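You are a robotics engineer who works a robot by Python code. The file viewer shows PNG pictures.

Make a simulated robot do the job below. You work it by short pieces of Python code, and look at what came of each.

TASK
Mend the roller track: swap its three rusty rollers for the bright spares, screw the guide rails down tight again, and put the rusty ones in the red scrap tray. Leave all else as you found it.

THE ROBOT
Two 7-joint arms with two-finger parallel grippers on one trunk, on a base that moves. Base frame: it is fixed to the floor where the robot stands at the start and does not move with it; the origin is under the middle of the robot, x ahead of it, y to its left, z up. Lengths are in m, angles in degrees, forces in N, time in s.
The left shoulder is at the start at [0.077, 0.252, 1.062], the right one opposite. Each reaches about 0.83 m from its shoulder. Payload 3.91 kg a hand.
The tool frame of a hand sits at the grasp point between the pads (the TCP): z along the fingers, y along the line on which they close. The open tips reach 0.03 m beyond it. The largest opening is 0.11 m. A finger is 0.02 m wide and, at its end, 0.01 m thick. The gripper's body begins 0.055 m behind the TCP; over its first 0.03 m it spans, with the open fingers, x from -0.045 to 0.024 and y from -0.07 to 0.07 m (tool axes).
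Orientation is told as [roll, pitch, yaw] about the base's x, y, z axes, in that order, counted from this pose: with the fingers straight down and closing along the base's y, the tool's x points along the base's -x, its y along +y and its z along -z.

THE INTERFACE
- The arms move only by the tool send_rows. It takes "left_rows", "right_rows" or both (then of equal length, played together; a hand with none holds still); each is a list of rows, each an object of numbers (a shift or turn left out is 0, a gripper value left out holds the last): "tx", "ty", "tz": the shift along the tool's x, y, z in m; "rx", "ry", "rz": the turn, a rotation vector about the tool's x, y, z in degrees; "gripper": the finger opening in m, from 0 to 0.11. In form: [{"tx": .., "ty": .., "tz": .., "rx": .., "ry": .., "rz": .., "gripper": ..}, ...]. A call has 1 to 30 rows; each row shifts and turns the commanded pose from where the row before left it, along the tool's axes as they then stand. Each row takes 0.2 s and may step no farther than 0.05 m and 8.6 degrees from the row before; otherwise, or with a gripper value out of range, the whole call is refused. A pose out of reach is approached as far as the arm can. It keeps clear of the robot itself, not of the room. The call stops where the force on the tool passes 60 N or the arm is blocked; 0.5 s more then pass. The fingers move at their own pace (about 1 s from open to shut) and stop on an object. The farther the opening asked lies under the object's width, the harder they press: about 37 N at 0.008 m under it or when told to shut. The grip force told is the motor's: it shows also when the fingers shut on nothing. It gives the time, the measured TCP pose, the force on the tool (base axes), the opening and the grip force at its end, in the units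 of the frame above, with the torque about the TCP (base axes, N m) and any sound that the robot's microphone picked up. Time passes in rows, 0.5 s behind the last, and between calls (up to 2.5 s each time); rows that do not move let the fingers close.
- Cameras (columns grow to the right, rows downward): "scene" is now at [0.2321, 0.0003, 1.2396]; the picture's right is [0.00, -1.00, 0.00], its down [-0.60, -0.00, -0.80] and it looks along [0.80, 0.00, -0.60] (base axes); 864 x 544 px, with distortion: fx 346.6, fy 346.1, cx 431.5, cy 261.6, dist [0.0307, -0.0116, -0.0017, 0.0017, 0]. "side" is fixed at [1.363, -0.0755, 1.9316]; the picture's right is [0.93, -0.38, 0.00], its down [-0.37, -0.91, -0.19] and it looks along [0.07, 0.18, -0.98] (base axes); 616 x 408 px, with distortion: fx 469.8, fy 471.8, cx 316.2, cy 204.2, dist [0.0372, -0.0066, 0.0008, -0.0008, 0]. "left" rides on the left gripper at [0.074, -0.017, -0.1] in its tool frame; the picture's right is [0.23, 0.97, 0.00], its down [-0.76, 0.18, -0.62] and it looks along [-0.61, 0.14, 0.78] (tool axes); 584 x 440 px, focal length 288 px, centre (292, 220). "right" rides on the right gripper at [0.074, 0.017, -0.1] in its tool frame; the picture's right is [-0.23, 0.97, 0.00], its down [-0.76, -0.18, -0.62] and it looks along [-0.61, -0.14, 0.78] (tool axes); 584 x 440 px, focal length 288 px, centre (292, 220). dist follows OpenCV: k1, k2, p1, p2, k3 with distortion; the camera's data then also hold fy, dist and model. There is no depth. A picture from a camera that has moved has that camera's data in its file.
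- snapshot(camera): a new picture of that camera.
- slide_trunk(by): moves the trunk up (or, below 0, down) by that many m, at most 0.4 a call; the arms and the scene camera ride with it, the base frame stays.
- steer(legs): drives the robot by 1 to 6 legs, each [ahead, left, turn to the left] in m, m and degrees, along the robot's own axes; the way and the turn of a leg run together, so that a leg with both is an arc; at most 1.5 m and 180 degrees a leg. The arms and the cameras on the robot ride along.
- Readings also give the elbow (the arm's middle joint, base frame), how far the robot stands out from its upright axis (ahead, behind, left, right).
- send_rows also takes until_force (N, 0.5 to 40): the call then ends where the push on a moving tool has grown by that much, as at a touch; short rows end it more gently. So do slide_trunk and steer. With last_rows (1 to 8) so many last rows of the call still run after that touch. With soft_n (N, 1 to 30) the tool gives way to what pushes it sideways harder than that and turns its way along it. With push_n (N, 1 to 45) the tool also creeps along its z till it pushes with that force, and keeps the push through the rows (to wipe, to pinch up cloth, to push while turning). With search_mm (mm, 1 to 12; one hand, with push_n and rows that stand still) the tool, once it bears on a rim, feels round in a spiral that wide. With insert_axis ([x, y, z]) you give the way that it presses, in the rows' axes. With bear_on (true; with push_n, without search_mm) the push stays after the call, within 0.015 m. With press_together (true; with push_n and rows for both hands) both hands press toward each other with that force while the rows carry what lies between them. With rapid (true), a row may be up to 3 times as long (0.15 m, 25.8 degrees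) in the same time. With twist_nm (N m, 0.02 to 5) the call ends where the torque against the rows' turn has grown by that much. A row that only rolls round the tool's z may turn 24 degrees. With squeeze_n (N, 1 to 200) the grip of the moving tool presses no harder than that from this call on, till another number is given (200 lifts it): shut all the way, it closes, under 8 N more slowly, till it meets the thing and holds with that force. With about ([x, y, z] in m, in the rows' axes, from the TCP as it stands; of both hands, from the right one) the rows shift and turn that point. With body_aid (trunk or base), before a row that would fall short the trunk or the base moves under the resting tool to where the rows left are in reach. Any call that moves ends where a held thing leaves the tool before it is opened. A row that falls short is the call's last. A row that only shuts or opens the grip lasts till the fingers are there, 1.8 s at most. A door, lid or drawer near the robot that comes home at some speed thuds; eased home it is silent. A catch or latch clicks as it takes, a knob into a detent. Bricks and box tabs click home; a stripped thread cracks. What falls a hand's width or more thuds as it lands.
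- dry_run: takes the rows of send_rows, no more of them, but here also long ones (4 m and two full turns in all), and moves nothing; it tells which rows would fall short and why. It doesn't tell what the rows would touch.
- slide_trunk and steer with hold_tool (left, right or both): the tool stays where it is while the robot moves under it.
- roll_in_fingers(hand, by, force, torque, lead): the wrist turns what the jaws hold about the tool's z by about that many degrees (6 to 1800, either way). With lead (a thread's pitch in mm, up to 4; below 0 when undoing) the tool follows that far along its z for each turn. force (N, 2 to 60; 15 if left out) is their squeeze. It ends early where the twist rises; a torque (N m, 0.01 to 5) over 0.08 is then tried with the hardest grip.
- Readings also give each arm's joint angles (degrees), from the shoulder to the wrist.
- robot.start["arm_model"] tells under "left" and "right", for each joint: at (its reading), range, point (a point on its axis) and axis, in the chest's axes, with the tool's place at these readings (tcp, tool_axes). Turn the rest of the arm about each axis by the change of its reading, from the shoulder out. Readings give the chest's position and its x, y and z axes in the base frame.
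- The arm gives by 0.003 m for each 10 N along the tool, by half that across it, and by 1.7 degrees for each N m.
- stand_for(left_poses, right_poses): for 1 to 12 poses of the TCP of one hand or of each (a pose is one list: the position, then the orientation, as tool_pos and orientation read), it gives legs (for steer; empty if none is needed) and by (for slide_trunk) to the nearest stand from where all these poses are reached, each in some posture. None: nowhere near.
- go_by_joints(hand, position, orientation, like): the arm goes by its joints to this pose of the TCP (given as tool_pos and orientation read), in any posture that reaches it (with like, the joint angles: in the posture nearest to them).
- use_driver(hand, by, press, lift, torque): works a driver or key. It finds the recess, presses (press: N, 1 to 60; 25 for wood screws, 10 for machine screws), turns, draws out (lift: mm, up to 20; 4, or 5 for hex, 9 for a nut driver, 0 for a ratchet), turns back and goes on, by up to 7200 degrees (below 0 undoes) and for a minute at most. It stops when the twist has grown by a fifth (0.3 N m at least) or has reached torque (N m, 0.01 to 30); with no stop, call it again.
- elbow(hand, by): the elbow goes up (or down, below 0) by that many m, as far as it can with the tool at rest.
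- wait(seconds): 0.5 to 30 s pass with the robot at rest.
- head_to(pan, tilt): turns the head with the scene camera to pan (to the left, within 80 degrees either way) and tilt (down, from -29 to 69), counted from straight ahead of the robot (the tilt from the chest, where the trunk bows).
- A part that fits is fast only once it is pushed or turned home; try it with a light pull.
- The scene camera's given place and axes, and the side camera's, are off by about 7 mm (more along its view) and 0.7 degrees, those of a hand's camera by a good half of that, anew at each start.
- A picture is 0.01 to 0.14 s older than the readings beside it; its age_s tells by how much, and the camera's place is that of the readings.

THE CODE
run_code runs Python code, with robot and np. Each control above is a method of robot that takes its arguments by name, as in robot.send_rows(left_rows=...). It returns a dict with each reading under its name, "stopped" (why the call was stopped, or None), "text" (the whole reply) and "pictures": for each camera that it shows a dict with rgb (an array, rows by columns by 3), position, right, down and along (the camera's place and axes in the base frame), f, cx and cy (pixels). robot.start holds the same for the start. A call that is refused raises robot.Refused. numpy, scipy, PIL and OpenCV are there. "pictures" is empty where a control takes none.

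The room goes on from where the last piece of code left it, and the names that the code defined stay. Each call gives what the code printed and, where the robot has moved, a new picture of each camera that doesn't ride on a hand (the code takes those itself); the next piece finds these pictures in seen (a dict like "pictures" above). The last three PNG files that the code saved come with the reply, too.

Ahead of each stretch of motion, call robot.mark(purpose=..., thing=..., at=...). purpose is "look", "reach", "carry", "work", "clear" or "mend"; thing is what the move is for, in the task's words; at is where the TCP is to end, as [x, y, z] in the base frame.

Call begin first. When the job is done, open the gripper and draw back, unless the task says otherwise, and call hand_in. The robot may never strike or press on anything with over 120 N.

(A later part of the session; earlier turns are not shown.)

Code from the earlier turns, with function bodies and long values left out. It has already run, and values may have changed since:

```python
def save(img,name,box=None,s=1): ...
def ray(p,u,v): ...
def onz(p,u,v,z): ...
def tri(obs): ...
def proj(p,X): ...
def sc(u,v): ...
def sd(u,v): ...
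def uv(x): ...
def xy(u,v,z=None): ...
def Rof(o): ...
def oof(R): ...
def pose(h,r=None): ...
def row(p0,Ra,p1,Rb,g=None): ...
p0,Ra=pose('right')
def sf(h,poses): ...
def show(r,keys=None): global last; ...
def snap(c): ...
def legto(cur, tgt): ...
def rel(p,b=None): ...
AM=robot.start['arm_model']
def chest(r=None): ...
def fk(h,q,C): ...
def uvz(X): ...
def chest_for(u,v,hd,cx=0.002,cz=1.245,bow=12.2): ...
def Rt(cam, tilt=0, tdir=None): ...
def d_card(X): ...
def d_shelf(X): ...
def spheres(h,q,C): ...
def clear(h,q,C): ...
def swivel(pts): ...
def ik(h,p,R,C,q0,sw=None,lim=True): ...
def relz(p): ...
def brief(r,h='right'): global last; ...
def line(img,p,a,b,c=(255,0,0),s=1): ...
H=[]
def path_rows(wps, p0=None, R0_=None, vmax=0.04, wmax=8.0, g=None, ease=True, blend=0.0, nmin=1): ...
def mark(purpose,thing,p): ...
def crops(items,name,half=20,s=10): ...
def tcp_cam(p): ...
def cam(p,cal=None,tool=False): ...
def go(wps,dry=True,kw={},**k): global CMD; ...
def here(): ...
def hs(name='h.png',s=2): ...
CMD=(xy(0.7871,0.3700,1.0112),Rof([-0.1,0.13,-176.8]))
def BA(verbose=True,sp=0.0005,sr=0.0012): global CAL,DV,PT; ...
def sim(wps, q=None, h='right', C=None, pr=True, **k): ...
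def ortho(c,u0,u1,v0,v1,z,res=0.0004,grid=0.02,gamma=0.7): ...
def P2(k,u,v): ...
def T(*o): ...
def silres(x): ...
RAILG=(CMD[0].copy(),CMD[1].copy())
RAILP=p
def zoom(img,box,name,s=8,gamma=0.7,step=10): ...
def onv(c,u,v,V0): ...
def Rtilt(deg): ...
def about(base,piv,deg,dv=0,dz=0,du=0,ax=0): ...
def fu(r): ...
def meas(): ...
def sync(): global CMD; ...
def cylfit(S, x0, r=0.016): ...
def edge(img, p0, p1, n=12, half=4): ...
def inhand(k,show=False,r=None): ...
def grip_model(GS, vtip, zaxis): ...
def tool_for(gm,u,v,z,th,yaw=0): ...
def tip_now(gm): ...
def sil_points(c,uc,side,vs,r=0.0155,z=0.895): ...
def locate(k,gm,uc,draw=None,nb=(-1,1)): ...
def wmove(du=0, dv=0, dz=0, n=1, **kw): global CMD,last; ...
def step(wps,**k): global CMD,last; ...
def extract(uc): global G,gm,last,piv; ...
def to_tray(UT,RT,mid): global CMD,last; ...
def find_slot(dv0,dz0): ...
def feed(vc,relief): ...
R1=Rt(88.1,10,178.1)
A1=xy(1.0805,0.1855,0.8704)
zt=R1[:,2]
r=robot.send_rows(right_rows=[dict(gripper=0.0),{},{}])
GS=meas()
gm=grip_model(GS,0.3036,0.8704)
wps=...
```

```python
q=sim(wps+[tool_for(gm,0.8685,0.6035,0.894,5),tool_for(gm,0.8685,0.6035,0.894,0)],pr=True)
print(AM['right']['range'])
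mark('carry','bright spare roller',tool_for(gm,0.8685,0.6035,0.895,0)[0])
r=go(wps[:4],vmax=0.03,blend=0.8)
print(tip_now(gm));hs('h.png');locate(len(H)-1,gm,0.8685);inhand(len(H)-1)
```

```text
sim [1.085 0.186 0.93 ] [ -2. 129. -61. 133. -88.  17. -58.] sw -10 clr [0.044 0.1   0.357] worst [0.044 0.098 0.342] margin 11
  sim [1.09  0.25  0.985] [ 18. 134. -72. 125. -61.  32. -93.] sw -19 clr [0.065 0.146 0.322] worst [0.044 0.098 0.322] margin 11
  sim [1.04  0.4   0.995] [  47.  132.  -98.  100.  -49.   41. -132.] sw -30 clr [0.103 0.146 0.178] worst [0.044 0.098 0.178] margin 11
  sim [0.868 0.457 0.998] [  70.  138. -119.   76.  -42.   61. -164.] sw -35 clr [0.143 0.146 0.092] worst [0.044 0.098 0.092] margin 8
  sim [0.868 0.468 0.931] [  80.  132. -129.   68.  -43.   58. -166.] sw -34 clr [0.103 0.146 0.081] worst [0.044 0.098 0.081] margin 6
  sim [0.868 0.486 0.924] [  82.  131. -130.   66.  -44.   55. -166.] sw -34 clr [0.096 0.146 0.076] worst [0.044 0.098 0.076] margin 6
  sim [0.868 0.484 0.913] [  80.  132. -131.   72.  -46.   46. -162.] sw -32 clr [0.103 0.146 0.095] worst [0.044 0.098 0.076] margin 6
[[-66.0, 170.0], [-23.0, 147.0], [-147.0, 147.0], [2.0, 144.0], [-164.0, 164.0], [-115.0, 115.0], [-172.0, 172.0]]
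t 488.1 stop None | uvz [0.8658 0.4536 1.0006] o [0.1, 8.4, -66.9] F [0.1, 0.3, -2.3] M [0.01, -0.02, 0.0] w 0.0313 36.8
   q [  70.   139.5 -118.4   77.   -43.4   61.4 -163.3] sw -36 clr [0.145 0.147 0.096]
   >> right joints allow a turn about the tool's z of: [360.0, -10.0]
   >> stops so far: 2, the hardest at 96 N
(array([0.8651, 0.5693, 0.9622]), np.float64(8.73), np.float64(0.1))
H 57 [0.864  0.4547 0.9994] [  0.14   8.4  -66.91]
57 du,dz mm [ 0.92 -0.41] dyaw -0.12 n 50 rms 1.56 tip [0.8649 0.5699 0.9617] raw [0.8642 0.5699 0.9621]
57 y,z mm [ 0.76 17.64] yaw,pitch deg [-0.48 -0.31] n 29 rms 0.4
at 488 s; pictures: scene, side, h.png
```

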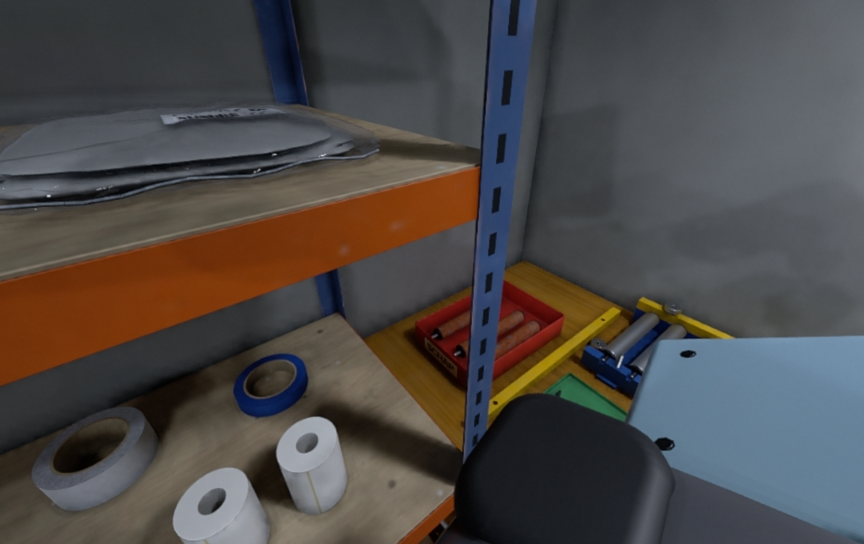

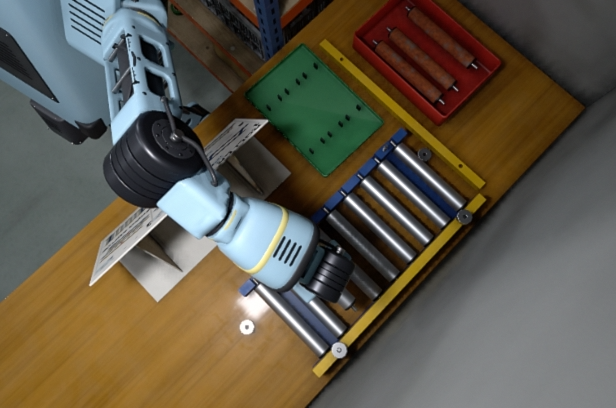

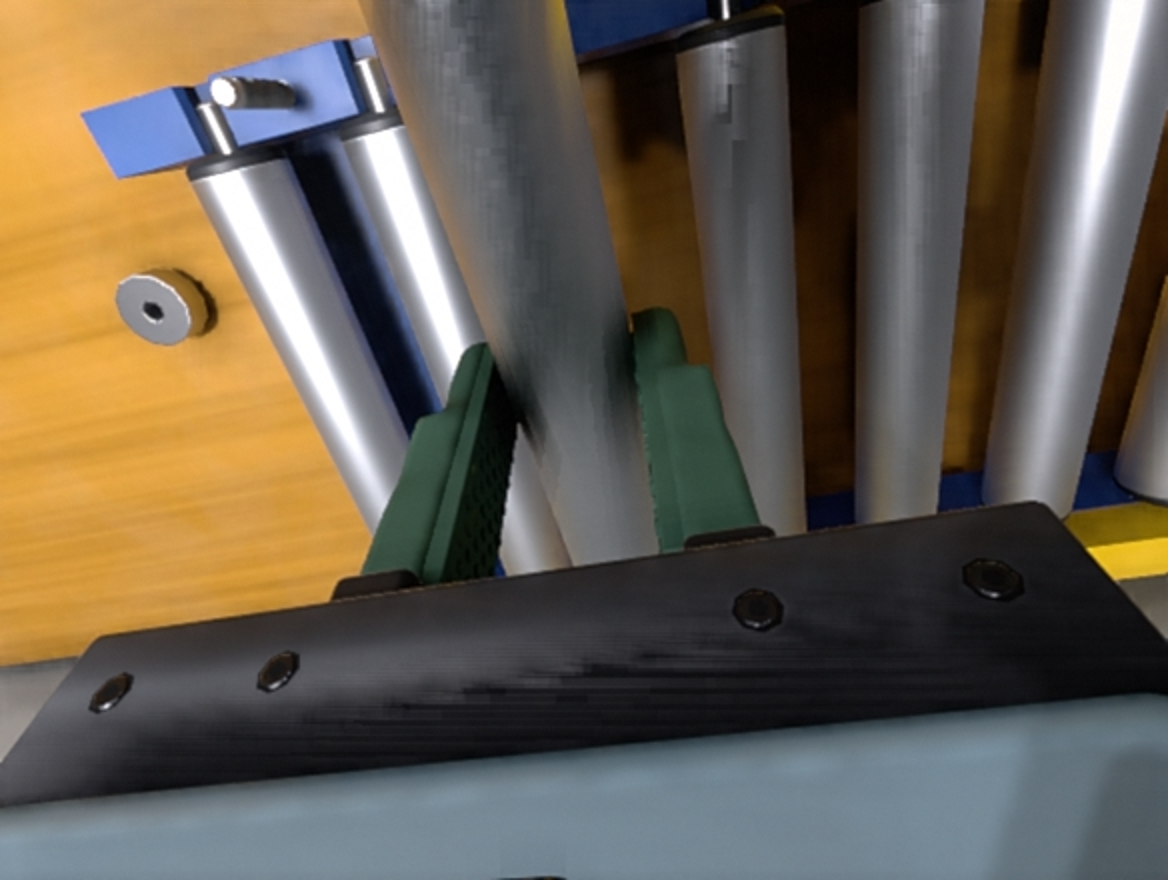

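```python
gm['tip'][2]=0.0196
sync()
r=go([tool_for(gm,0.8683,0.577,0.925,9)],vmax=0.016)
print(tip_now(gm))
sync()
r=step([tool_for(gm,0.8685,0.581,0.905,9),tool_for(gm,0.8685,0.583,0.8935,9)],vmax=0.005,until_force=6)
hs('h.png');locate(len(H)-1,gm,0.8685,draw='loc.png')
```

```text
synced [0.8649 0.4541 0.9996] [  0.12   8.4  -66.9 ]
t 489.1 stop None | uvz [0.8707 0.4632 0.9638] o [-0.3, 8.7, -67.0] F [-0.8, -0.3, -2.8] M [-0.03, -0.02, 0.01] w 0.0313 36.6
   q [  74.8  135.2 -123.    72.6  -43.9   59.9 -163.5] sw -35 clr [0.123 0.147 0.087]
   >> right joints allow a turn about the tool's z of: [360.0, -10.0]
   >> stops so far: 2, the hardest at 96 N
(array([0.87  , 0.5782, 0.9256]), np.float64(9.12), np.float64(-0.04))
   synced [0.8702 0.4632 0.9633] [ -0.25   8.8  -67.04]
t 490.9 None ('F(u,v,z)', array([-0.4, -0.1, -3. ]), 'M(u,v,z)', array([-0.02,  0.01,  0.03])) (array([0.8697, 0.5844, 0.8921]), np.float64(8.74), np.float64(0.05)) []
H 58 [0.8696 0.4702 0.9292] [  0.2    8.43 -66.9 ]
58 du,dz mm [-0.79 -0.83] dyaw -0.43 n 55 rms 0.7 tip [0.8683 0.5854 0.8915] raw [0.8699 0.5854 0.8923]
at 491 s; pictures: scene, side, h.png, loc.png
```

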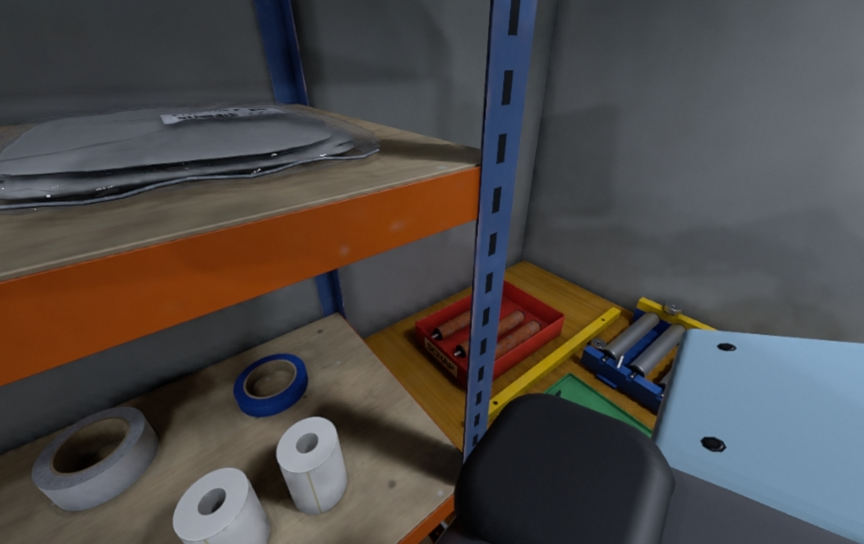

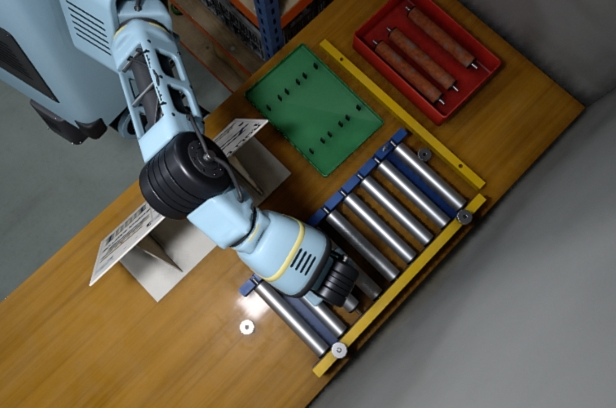

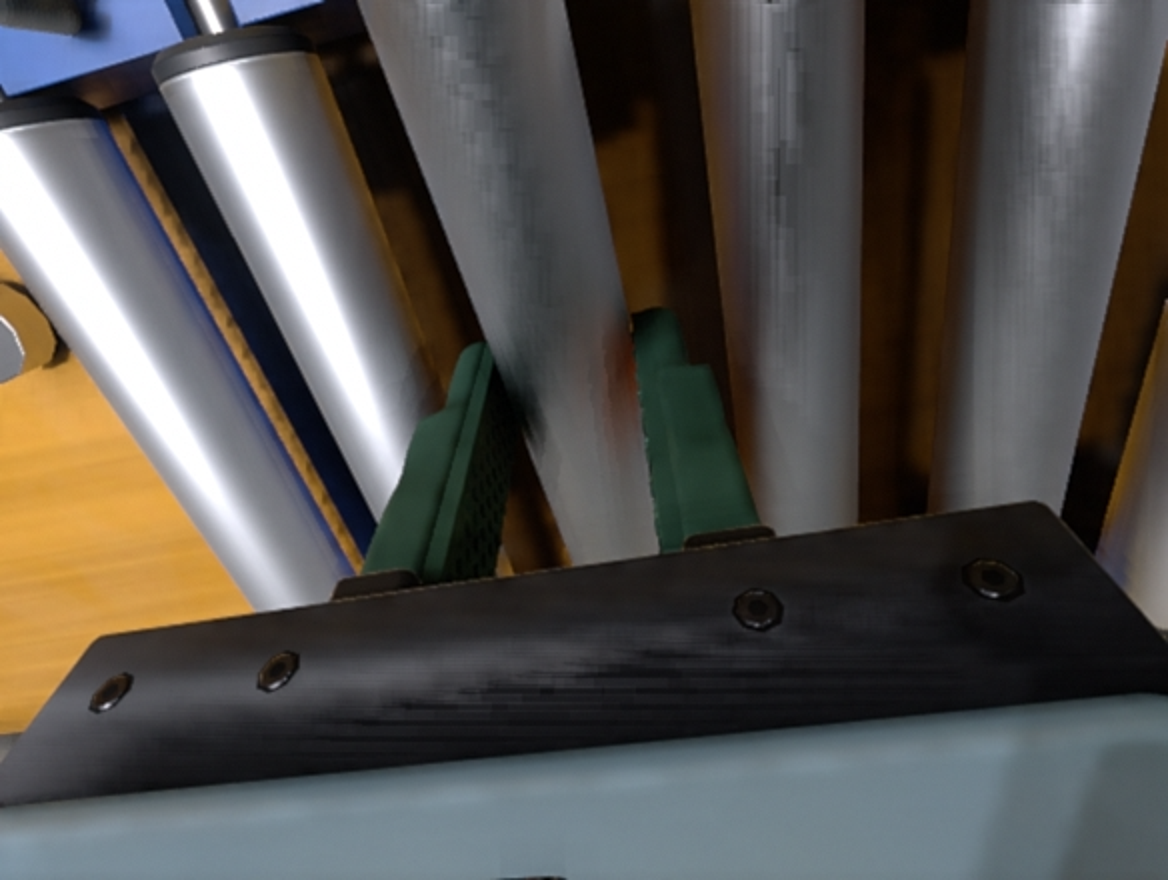

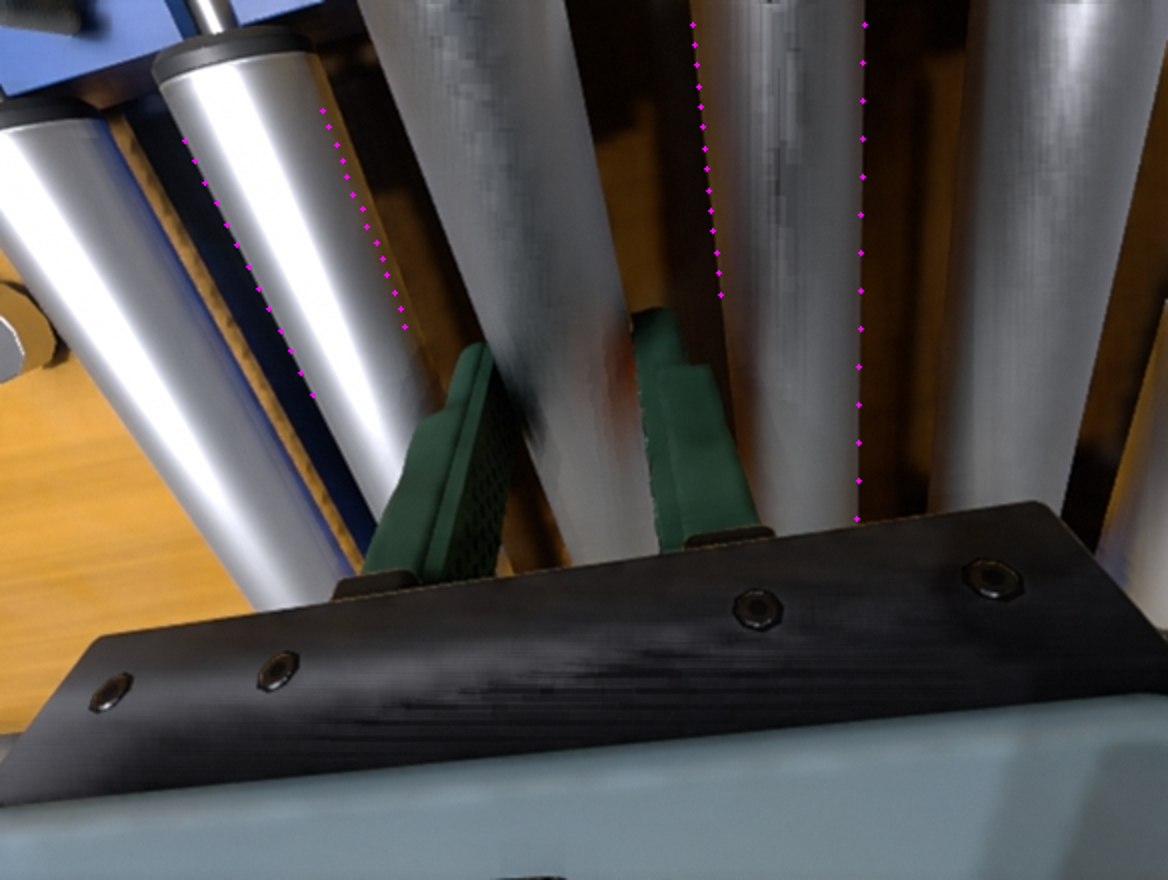

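```python
k=len(H)-1
locate(k,gm,0.8685,nb=(-2,-1,1,2),draw='loc.png')
locate(k,gm,0.8685,nb=(-2,1,2))
locate(k,gm,0.8685,nb=(1,2))
inhand(k)
for kk in range(44,56):
    print(kk,uvz(H[kk]['tcp'])[0],np.round(oof(H[kk]['R']),1),H[kk]['w'])
```

```text
58 du,dz mm [-1.12  0.92] dyaw -0.56 n 110 rms 0.73 tip [0.8677 0.5854 0.8932] raw [0.8699 0.5854 0.8923]
58 du,dz mm [-1.16  0.93] dyaw -0.51 n 83 rms 0.27 tip [0.8677 0.5854 0.8932] raw [0.8699 0.5854 0.8923]
58 du,dz mm [-0.8   0.31] dyaw -0.32 n 56 rms 0.3 tip [0.8685 0.5854 0.8926] raw [0.8699 0.5854 0.8923]
58 y,z mm [ 0.72 17.27] yaw,pitch deg [-0.38 -0.24] n 29 rms 0.03
44 [1.1398 0.1527 0.888 ] [ -0.2   0.2 -68.9] 0.0399
45 [0.978  0.476  0.9273] [ -0.2   9.2 -66.8] 0.0311
46 [0.9782 0.4865 0.9126] [  0.1   0.3 -67.1] 0.0311
47 [0.8692 0.4865 0.9478] [ -0.1   0.1 -67. ] 0.042
48 [0.8685 0.4854 0.9137] [ -0.2   0.1 -67.1] 0.0308
49 [0.8682 0.4876 0.9249] [ -0.1   5.5 -67.2] 0.0308
50 [0.8694 0.4678 0.9267] [ -0.2   5.8 -67.1] 0.0308
51 [1.381  0.2729 0.9115] [  2.6   0.2 -67. ] 0.0308
52 [1.3659 0.2741 0.8889] [  0.5   0.1 -67.1] 0.0308
53 [1.1009 0.1875 0.9678] [-10.2  -0.  -68.5] 0.04
54 [1.0831 0.1845 0.8903] [ -9.8  -0.3 -69.2] 0.04
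55 [1.0831 0.1845 0.8903] [ -9.8  -0.3 -69.2] 0.04
at 491 s; pictures: loc.png
```

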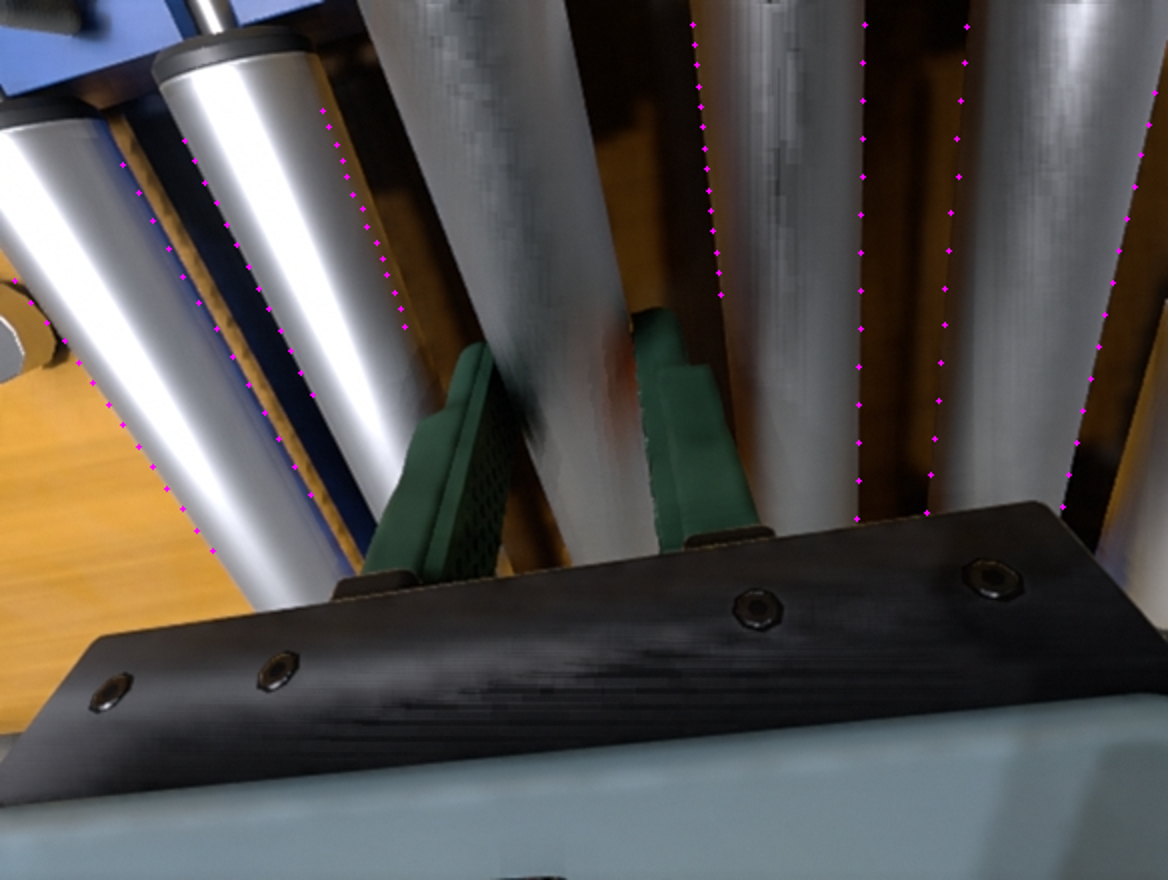

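```python
g0=dict(tip=np.array([-0.1188,0,0.0188]),pitch=0)
for kk in (48,49,50):
    locate(kk,g0,0.8685,nb=(-2,1,2));locate(kk,g0,0.8685,nb=(1,2));inhand(kk)
for kk in (45,46):
    locate(kk,g0,0.9785,nb=(-1,1,2));inhand(kk)
locate(58,g0,0.8685,nb=(-2,1,2));locate(58,g0,0.8685,nb=(1,2));inhand(58)
```

```text
48 du,dz mm [0.35 0.37] dyaw -0.15 n 84 rms 0.53 tip [0.8683 0.6042 0.8951] raw [0.8683 0.6042 0.8947]
48 du,dz mm [ 1.09 -0.67] dyaw 0.04 n 56 rms 0.57 tip [0.8694 0.6042 0.8941] raw [0.8683 0.6042 0.8947]
48 y,z mm [ 0.51 16.78] yaw,pitch deg [ 0.19 -0.49] n 27 rms 0.17
49 du,dz mm [ 0.31 -0.38] dyaw -0.2 n 84 rms 0.24 tip [0.8676 0.6041 0.8945] raw [0.8677 0.6041 0.8948]
49 du,dz mm [ 0.88 -1.35] dyaw -0.06 n 56 rms 0.29 tip [0.8685 0.6041 0.8935] raw [0.8677 0.6041 0.8948]
49 y,z mm [ 0.53 16.58] yaw,pitch deg [ 0.1  -0.04] n 29 rms 0.3
50 du,dz mm [0.3  0.51] dyaw -0.24 n 84 rms 0.48 tip [0.8689 0.5841 0.8965] raw [0.8691 0.5841 0.896 ]
50 du,dz mm [ 0.9  -0.44] dyaw -0.1 n 56 rms 0.55 tip [0.8698 0.5841 0.8956] raw [0.8691 0.5841 0.896 ]
50 y,z mm [ 0.48 16.72] yaw,pitch deg [ 0.2  -0.13] n 29 rms 0.18
45 du,dz mm [-0.18  1.16] dyaw -0.08 n 84 rms 0.37 tip [0.9781 0.5902 0.8909] raw [0.9784 0.5902 0.8897]
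45 y,z mm [ 0.72 14.05] yaw,pitch deg [-0.19  0.39] n 29 rms 0.03
46 du,dz mm [0.48 0.45] dyaw -0.11 n 84 rms 0.32 tip [0.9783 0.6052 0.8935] raw [0.9781 0.6052 0.8931]
46 y,z mm [ 0.82 13.74] yaw,pitch deg [-0.23  0.59] n 29 rms 0.03
58 du,dz mm [-1.16  0.93] dyaw -0.51 n 83 rms 0.27 tip [0.8677 0.5849 0.8941] raw [0.8699 0.5849 0.8932]
58 du,dz mm [-0.8   0.31] dyaw -0.32 n 56 rms 0.3 tip [0.8685 0.5849 0.8935] raw [0.8699 0.5849 0.8932]
58 y,z mm [ 0.72 17.27] yaw,pitch deg [-0.38 -0.24] n 29 rms 0.03
at 491 s; pictures: none, as the robot has not moved
```

```python
ok=find_slot(0.006,0.0017);print(ok)
```

```text
t 491.6 ok ('F(u,v,z)', array([ 0.9,  0.5, -1.5]), 'M(u,v,z)', array([0.03, 0.  , 0.02])) (array([0.8671, 0.5891, 0.8947]), np.float64(8.78), np.float64(-0.03)) []
t 492.1 ok ('F(u,v,z)', array([-0.1, -0.3, -2.6]), 'M(u,v,z)', array([ 0.01,  0.  , -0.02])) (array([0.8679, 0.5901, 0.8951]), np.float64(8.76), np.float64(0.01)) []
t 492.8 ok ('F(u,v,z)', array([-0.4, -1.1, -2.5]), 'M(u,v,z)', array([ 0.04, -0.04, -0.07])) (array([0.8679, 0.5909, 0.8945]), np.float64(8.89), np.float64(-0.08)) []
t 493.1 ok ('F(u,v,z)', array([-0.1, -4.5, -0.7]), 'M(u,v,z)', array([-0.03, -0.05, -0.03])) (array([0.868 , 0.591 , 0.8945]), np.float64(8.88), np.float64(-0.08)) []
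t 493.8 ok ('F(u,v,z)', array([-0.6, -4. , -0.9]), 'M(u,v,z)', array([ 0.07, -0.02, -0.05])) (array([0.8675, 0.5903, 0.8944]), np.float64(9.43), np.float64(0.02)) []
t 494.2 ok ('F(u,v,z)', array([-0.8, -4.5, -2.6]), 'M(u,v,z)', array([ 0.23, -0.03, -0.05])) (array([0.8686, 0.5907, 0.8955]), np.float64(9.67), np.float64(-0.05)) []
t 494.9 ok ('F(u,v,z)', array([-0.6, -0.7, -4. ]), 'M(u,v,z)', array([ 0.15,  0.03, -0.02])) (array([0.8683, 0.5923, 0.8974]), np.float64(9.26), np.float64(-0.16)) []
True
at 495 s; pictures: scene, side
```

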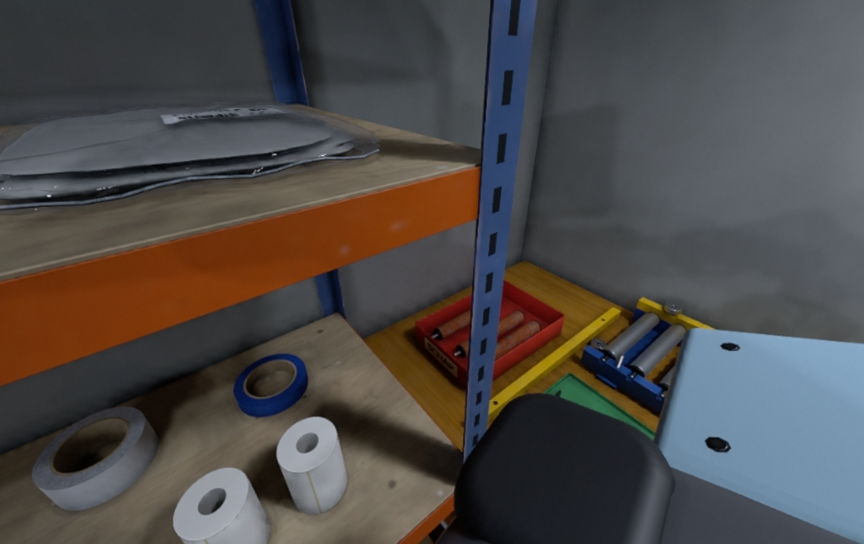

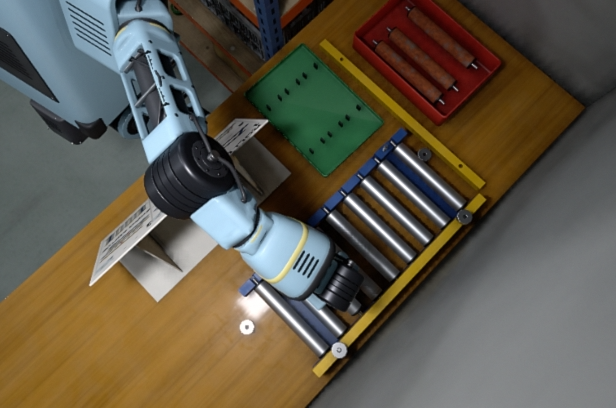

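```python
ok=feed(0.5905,0.0019);print(ok)
hs('h.png');locate(len(H)-1,gm,0.8685,nb=(-2,1,2));inhand(len(H)-1)
```

```text
t 496.2 None ('F(u,v,z)', array([-0.1,  0.1, -3.7]), 'M(u,v,z)', array([ 0.1 , -0.01,  0.02])) (array([0.8685, 0.597 , 0.896 ]), np.float64(6.38), np.float64(-0.13)) []
t 497.6 None ('F(u,v,z)', array([-0. ,  0.1, -1.8]), 'M(u,v,z)', array([-0.02, -0.03, -0.03])) (array([0.8678, 0.605 , 0.8965]), np.float64(3.91), np.float64(-0.09)) []
t 498.9 None ('F(u,v,z)', array([ 0.6,  0.3, -0.5]), 'M(u,v,z)', array([-0.26, -0.02,  0.02])) (array([0.8673, 0.6046, 0.8959]), np.float64(0.16), np.float64(-0.3)) []
True
H 59 [0.8673 0.4852 0.9158] [  0.38  -0.13 -67.29]
59 du,dz mm [0.23 1.19] dyaw -0.16 n 84 rms 0.74 tip [0.8667 0.6047 0.8976] raw [0.8668 0.6047 0.8964]
59 y,z mm [ 0.87 16.91] yaw,pitch deg [-0.44  0.38] n 29 rms 0.03
at 499 s; pictures: scene, side, h.png
```

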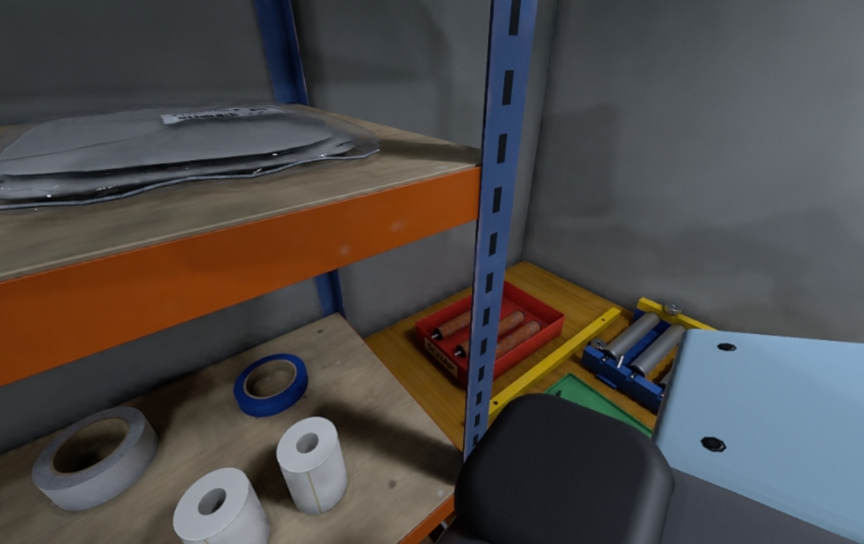

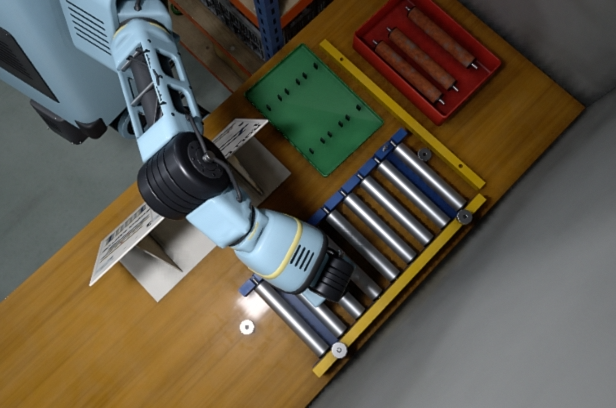

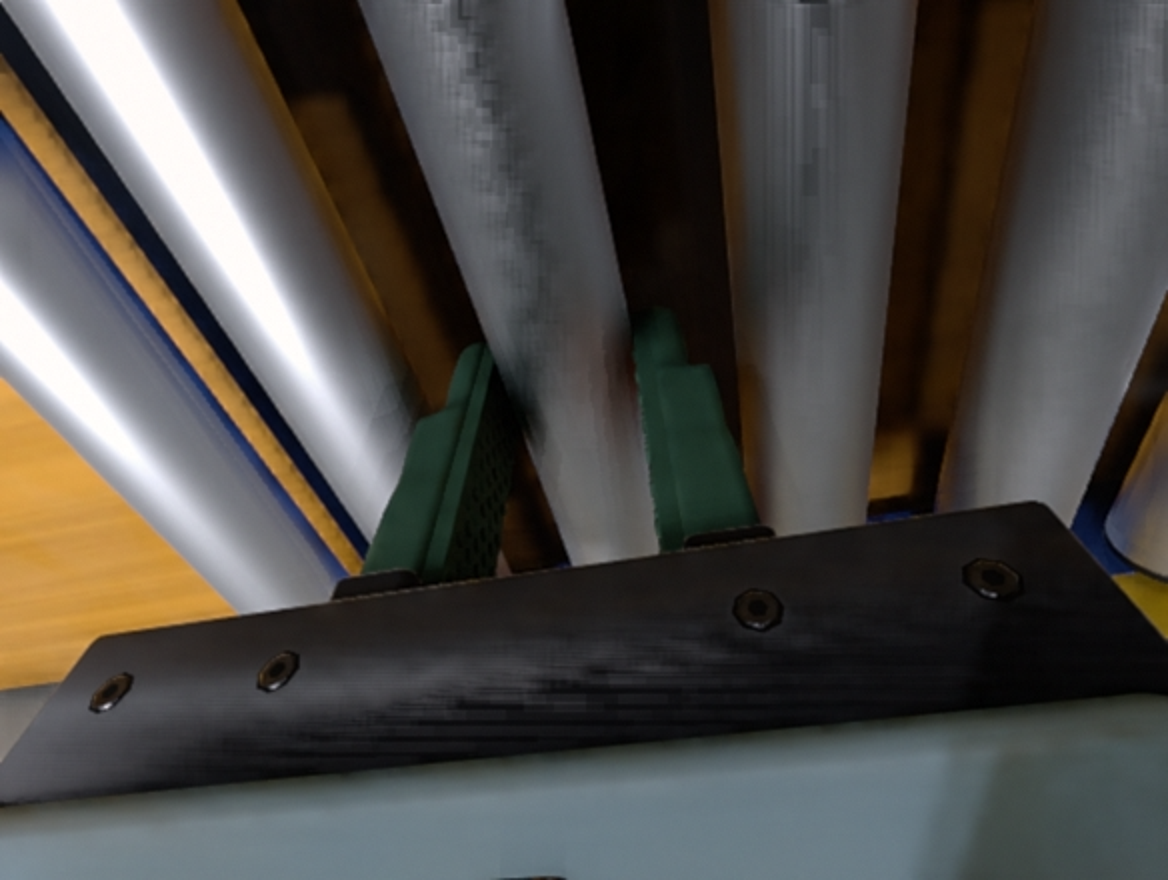

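```python
sync()
pr,Rr=RAILP if isinstance(RAILP,tuple) else (None,None)
print(RAILP, RAILG)
print(uvz(RAILP[0]),oof(RAILP[1]),uvz(RAILG[0]),oof(RAILG[1]))
p0=uvz(CMD[0])[0]
wps=[(xy(p0[0],p0[1],0.96),Rt(90)),(xy(0.90,0.46,0.99),Rt(90)),(xy(1.05,0.38,1.0),Rt(90)),(xy(1.25,0.335,0.985),Rt(90)),(xy(1.276,0.331,0.94),Rt(90)),(xy(1.276,0.331,0.892),Rt(90))]
q=sim(wps)
sim([(xy(1.276,0.331,0.892),Rt(90)),(xy(1.278,0.33,0.96),Rt(90)),(xy(1.275,0.332,1.005),Rt(88)),(xy(0.99,0.371,1.005),Rt(2)),(xy(0.978,0.3722,0.9412),Rt(0))],q=q)
save(H[24]['rgb'],'a.png',s=2);save(H[20]['rgb'],'b.png',s=2)
```

```text
synced [0.8678 0.4851 0.9151] [  0.39  -0.17 -67.3 ]
{'position': array([1.6996, 0.3343, 0.9915]), 'right': array([ 0.985 ,  0.1726, -0.0021]), 'down': array([ 0.1362, -0.7695,  0.624 ]), 'along': array([ 0.1061, -0.6149, -0.7814]), 'f': 288.1, 'cx': 292.0, 'cy': 220.0, 'age_s': 0.109, 'rgb': array([[[79, 68, 68],
        [80, 69, 68],
        [80, 68, 67],
        ...,
        [61,  7,  6],
        [61,  5,  5],
        [60,  6,  4]],

       [[79, 69, 69],
        [80, 69, 68],
        [80, 69, 68],
        ...,
        [62,  7,  6],
        [59,  4,  4],
        [60,  4,  4]],

       [[79, 69, 69],
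        [80, 69, 68],
        [81, 70, 68],
        ...,
        [61,  6,  5],
        [60,  4,  4],
        [62,  5,  5]],

       ...,

       [[73, 83, 88],
        [71, 82, 87],
        [72, 82, 88],
        ...,
        [70, 77, 85],
        [70, 78, 85],
        [72, 80, 87]],

       [[70, 81, 86],
        [71, 82, 87],
        [72, 82, 88],
        ...,
        [70, 76, 84],
        [71, 78, 84],
        [72, 79, 86]],

       [[70, 81, 85],
        [71, 82, 86],
        [74, 84, 89],
        ...,
        [69, 75, 83],
        [70, 76, 84],
        [70, 77, 84]]], shape=(440, 584, 3), dtype=uint8), 'tcp': array([1.7125, 0.2594, 0.8915]), 'R': array([[-0.3919,  0.92  , -0.002 ],
       [ 0.92  ,  0.3919, -0.0005],
       [ 0.0003, -0.0021, -1.    ]]), 'w': 0.0324} (array([1.4547, 0.1045, 0.9412]), array([[ 0.9205,  0.3907, -0.    ],
       [ 0.3907, -0.9205, -0.    ],
       [ 0.    ,  0.    , -1.    ]]))
Traceback (most recent call last):
  File "code103", line 4, in <module>
    print(uvz(RAILP[0]),oof(RAILP[1]),uvz(RAILG[0]),oof(RAILG[1]))
              ~~~~~^^^
KeyError: 0
at 499 s; pictures: none, as the robot has not moved
```

```python
print(uvz(RAILP['tcp']),oof(RAILP['R']),uvz(RAILG[0]),oof(RAILG[1]))
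for kk in range(18,27): print(kk,uvz(H[kk]['tcp'])[0],np.round(oof(H[kk]['R']),2),H[kk]['w'])
p0=uvz(CMD[0])[0]
wps=[(xy(p0[0],p0[1],0.96),Rt(90)),(xy(0.90,0.46,0.99),Rt(90)),(xy(1.05,0.38,1.0),Rt(90)),(xy(1.25,0.335,0.985),Rt(90)),(xy(1.276,0.331,0.94),Rt(90)),(xy(1.276,0.331,0.892),Rt(90))]
q=sim(wps)
sim([(xy(1.276,0.331,0.892),Rt(90)),(xy(1.278,0.33,0.96),Rt(90)),(xy(1.275,0.332,1.005),Rt(88)),(xy(0.99,0.371,1.005),Rt(2)),(xy(0.978,0.3722,0.9412),Rt(0))],q=q)
save(H[24]['rgb'],'a.png',s=2);save(H[20]['rgb'],'b.png',s=2);save(H[21]['rgb'],'c.png',s=2)
```

```text
[[1.2758 0.3304 0.8915]] [np.float64(-0.11920896430593979), np.float64(0.01929743503570209), np.float64(-66.93005926608349)] [[0.978  0.3722 0.9412]] [np.float64(0.0), np.float64(0.0), np.float64(-157.0)]
18 [1.147  0.3866 0.9881] [   0.16   -0.02 -157.12] 0.046
19 [0.9774 0.3743 0.9851] [  -0.3     0.44 -157.14] 0.036
20 [0.9775 0.3734 0.9411] [  -0.32   -0.09 -157.02] 0.0192
21 [0.977  0.3738 0.9858] [  -0.2    -0.26 -157.2 ] 0.0192
22 [1.2763 0.3323 0.9046] [ -0.04   0.21 -67.26] 0.0192
23 [1.2759 0.3322 0.8925] [ -0.07  -0.05 -66.68] 0.0192
24 [1.2758 0.3304 0.8915] [ -0.12   0.02 -66.93] 0.0324
25 [1.1431 0.4001 0.9757] [  0.4    0.31 -66.84] 0.0324
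26 [1.144  0.4889 0.9746] [  0.33   0.23 -66.8 ] 0.0412
  sim [0.868 0.485 0.96 ] [  74.  136. -124.   74.  -47.   50. -162.] sw -35 clr [0.125 0.146 0.093] worst [0.11  0.146 0.093] margin 10
  sim [0.9  0.46 0.99] [  66.  139. -116.   85.  -47.   48. -155.] sw -33 clr [0.142 0.146 0.118] worst [0.11  0.146 0.093] margin 8
  sim [1.05 0.38 1.  ] [  45.  134.  -95.  104.  -51.   39. -128.] sw -30 clr [0.091 0.146 0.198] worst [0.09  0.146 0.093] margin 8
  sim [1.25  0.335 0.985] [  24.  115.  -57.   92.  -60.   50. -102.] sw -42 clr [0.142 0.146 0.243] worst [0.09  0.146 0.093] margin 8
  sim [1.276 0.331 0.94 ] [ 20. 106. -50.  86. -66.  51. -98.] sw -47 clr [0.111 0.141 0.247] worst [0.09  0.141 0.093] margin 8
  sim [1.276 0.331 0.892] [ 18. 100. -50.  83. -70.  49. -97.] sw -48 clr [0.085 0.14  0.247] worst [0.085 0.14  0.093] margin 8
  sim [1.276 0.331 0.892] [ 18. 100. -50.  83. -70.  49. -97.] sw -48 clr [0.085 0.14  0.247] worst [0.085 0.14  0.247] margin 47
  sim [1.278 0.33  0.96 ] [ 20. 108. -50.  87. -65.  53. -98.] sw -47 clr [0.121 0.142 0.248] worst [0.085 0.14  0.247] margin 39
  sim [1.275 0.332 1.005] [ 23. 114. -50.  89. -61.  56. -98.] sw -47 clr [0.14  0.144 0.246] worst [0.085 0.14  0.246] margin 33
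  sim [0.99  0.371 1.005] [  36.  138. -103.  109.  -32.   30.  -61.] sw -15 clr [0.091 0.146 0.191] worst [0.085 0.14  0.191] margin 9
  sim [0.978 0.372 0.941] [  39.  129. -110.  106.  -31.   22.  -60.] sw -12 clr [0.096 0.146 0.19 ] worst [0.085 0.14  0.19 ] margin 9
at 499 s; pictures: a.png, b.png, c.png
```

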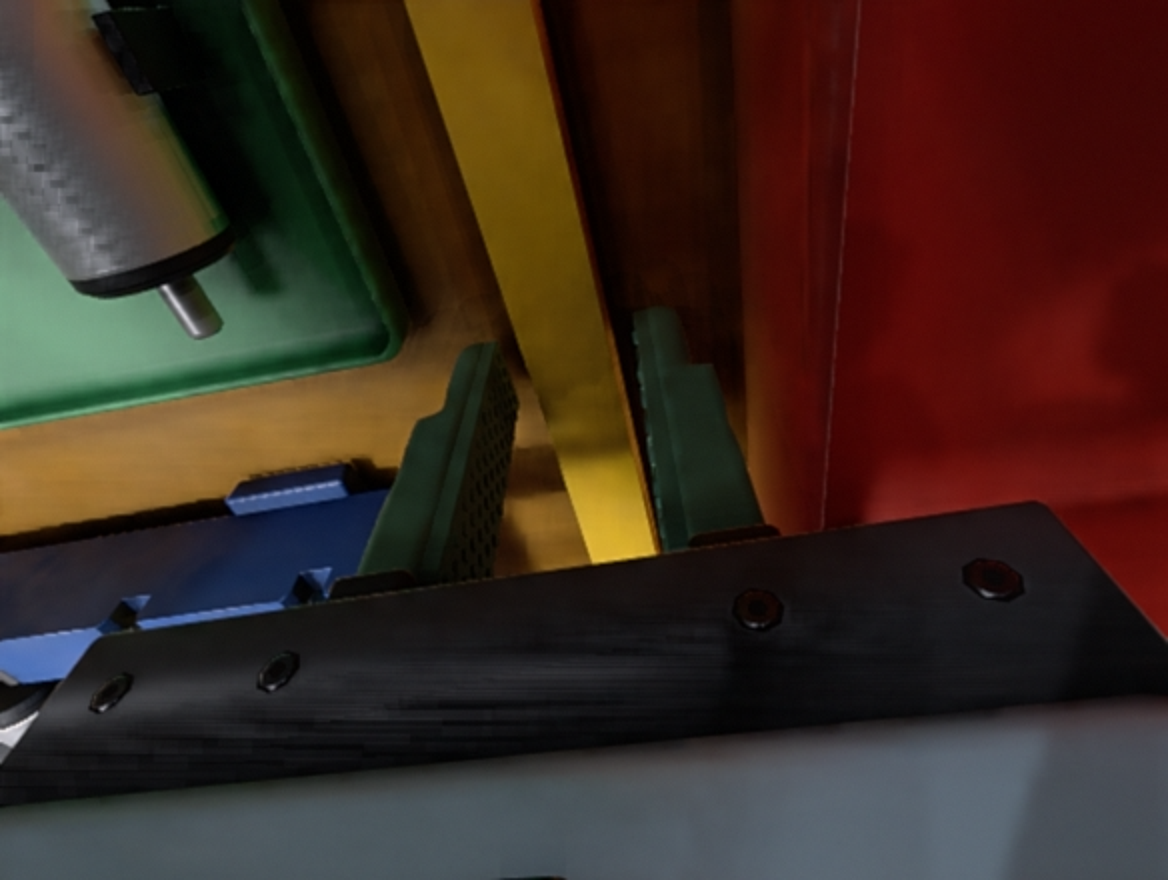

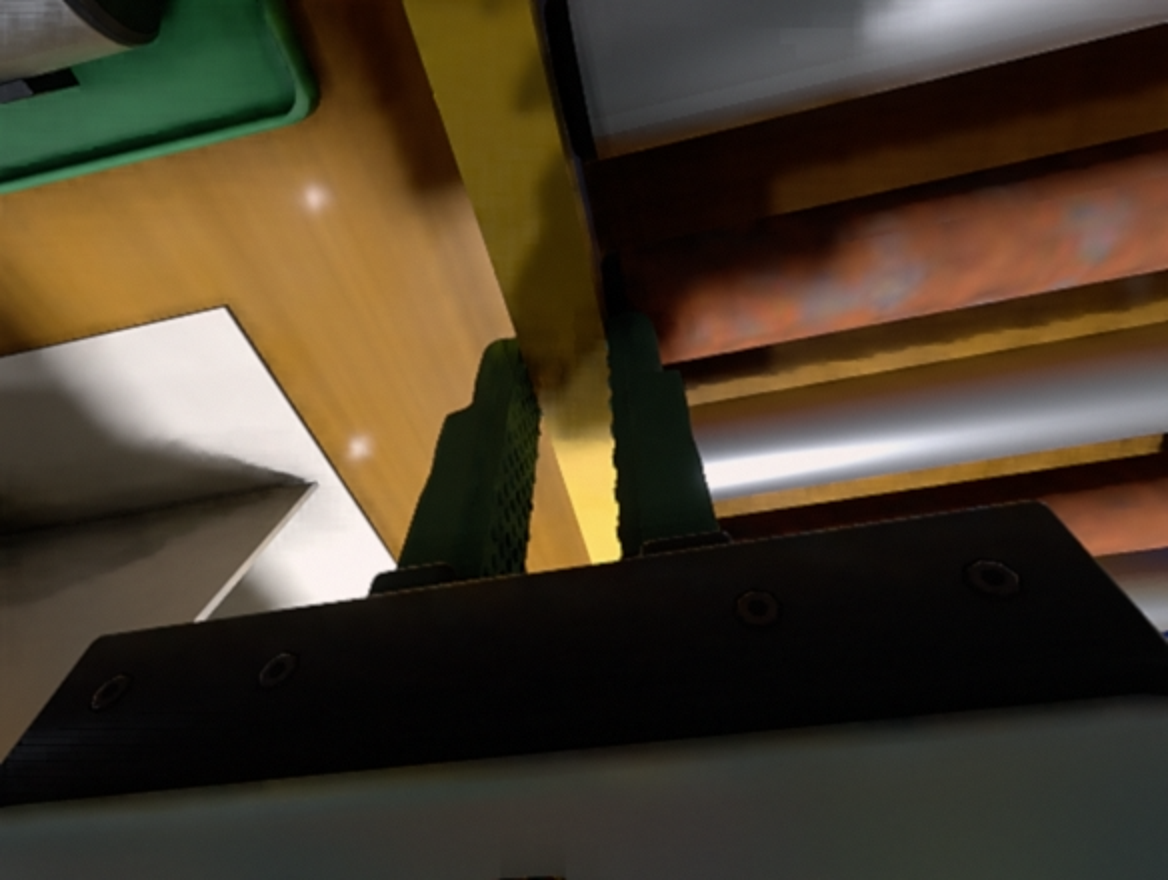

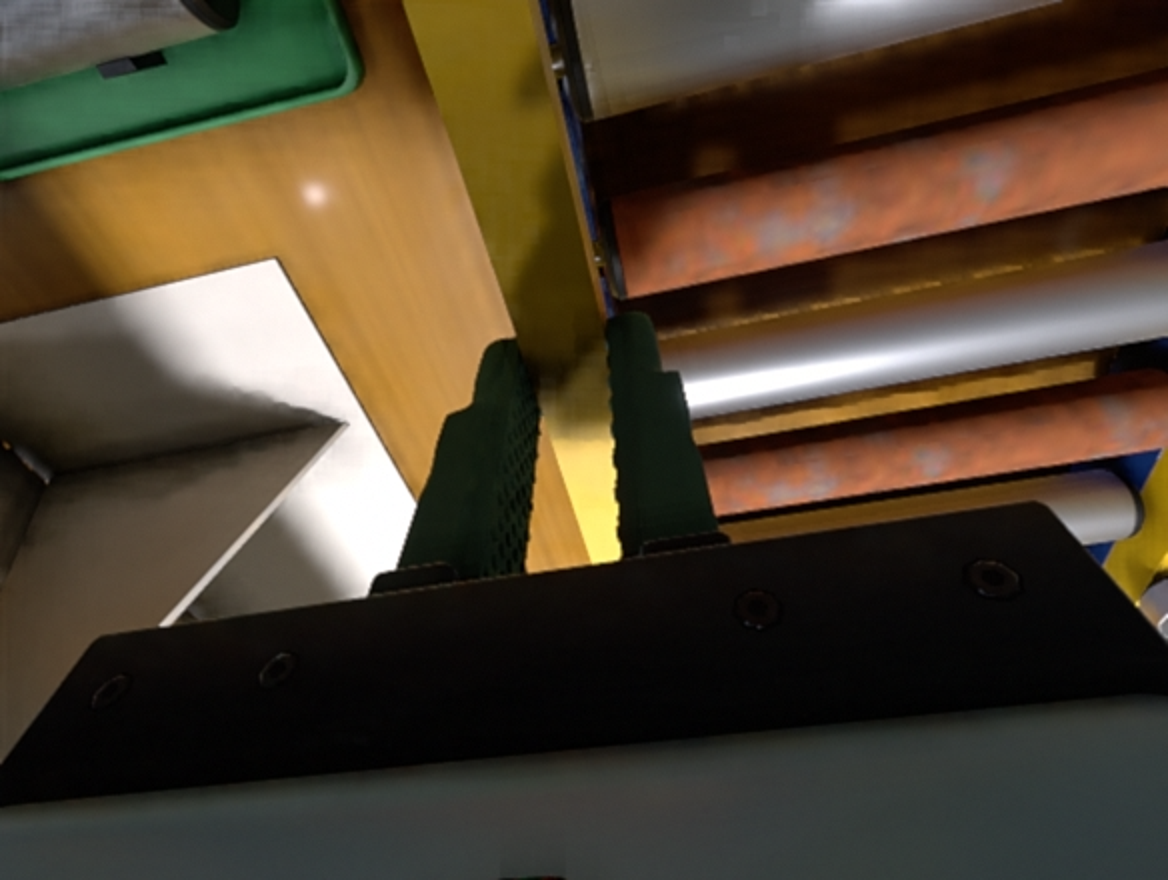

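```python
for kk in range(22,60):
    for nm,P in (('wall',xy(1.277,0.523,0.869)),('robot',xy(1.277,0.139,0.869))):
        try:
            px=np.ravel(proj(cam(H[kk]),P))
            c=cam(H[kk]);dep=(P-np.array(H[kk]['position']))@np.array(H[kk]['along'])
            if dep>0 and 0<px[0]<584 and 0<px[1]<(325-0.14*px[0]): print(kk,nm,px.round(1),round(dep,3))
        except Exception as e: print(kk,e);break
```

```text
25 wall [461.  223.8] 0.266
26 wall [477.4 131.8] 0.211
27 wall [534.2 177.2] 0.163
28 wall [521.8 176.4] 0.172
29 wall [514.8 204.9] 0.183
32 robot [407.6  23.7] 0.174
33 robot [462.8  49.1] 0.101
34 robot [466.4  41.3] 0.103
35 robot [390.8  18.1] 0.181
36 wall [513.1 202.5] 0.184
37 wall [533.9 176.8] 0.164
43 robot [507.5  51.9] 0.172
at 499 s; pictures: none, as the robot has not moved
```

```python
items=[];keys=[]
for kk in (25,26,27,28,29,36,37):
    items.append((H[kk]['rgb'],proj(cam(H[kk]),xy(1.277,0.523,0.869))[0]))
for kk in (32,33,34,35,43):
    items.append((H[kk]['rgb'],proj(cam(H[kk]),xy(1.277,0.139,0.869))[0]))
crops(items,'c.png',half=20,s=10)
```

```text
at 499 s; pictures: c.png
```

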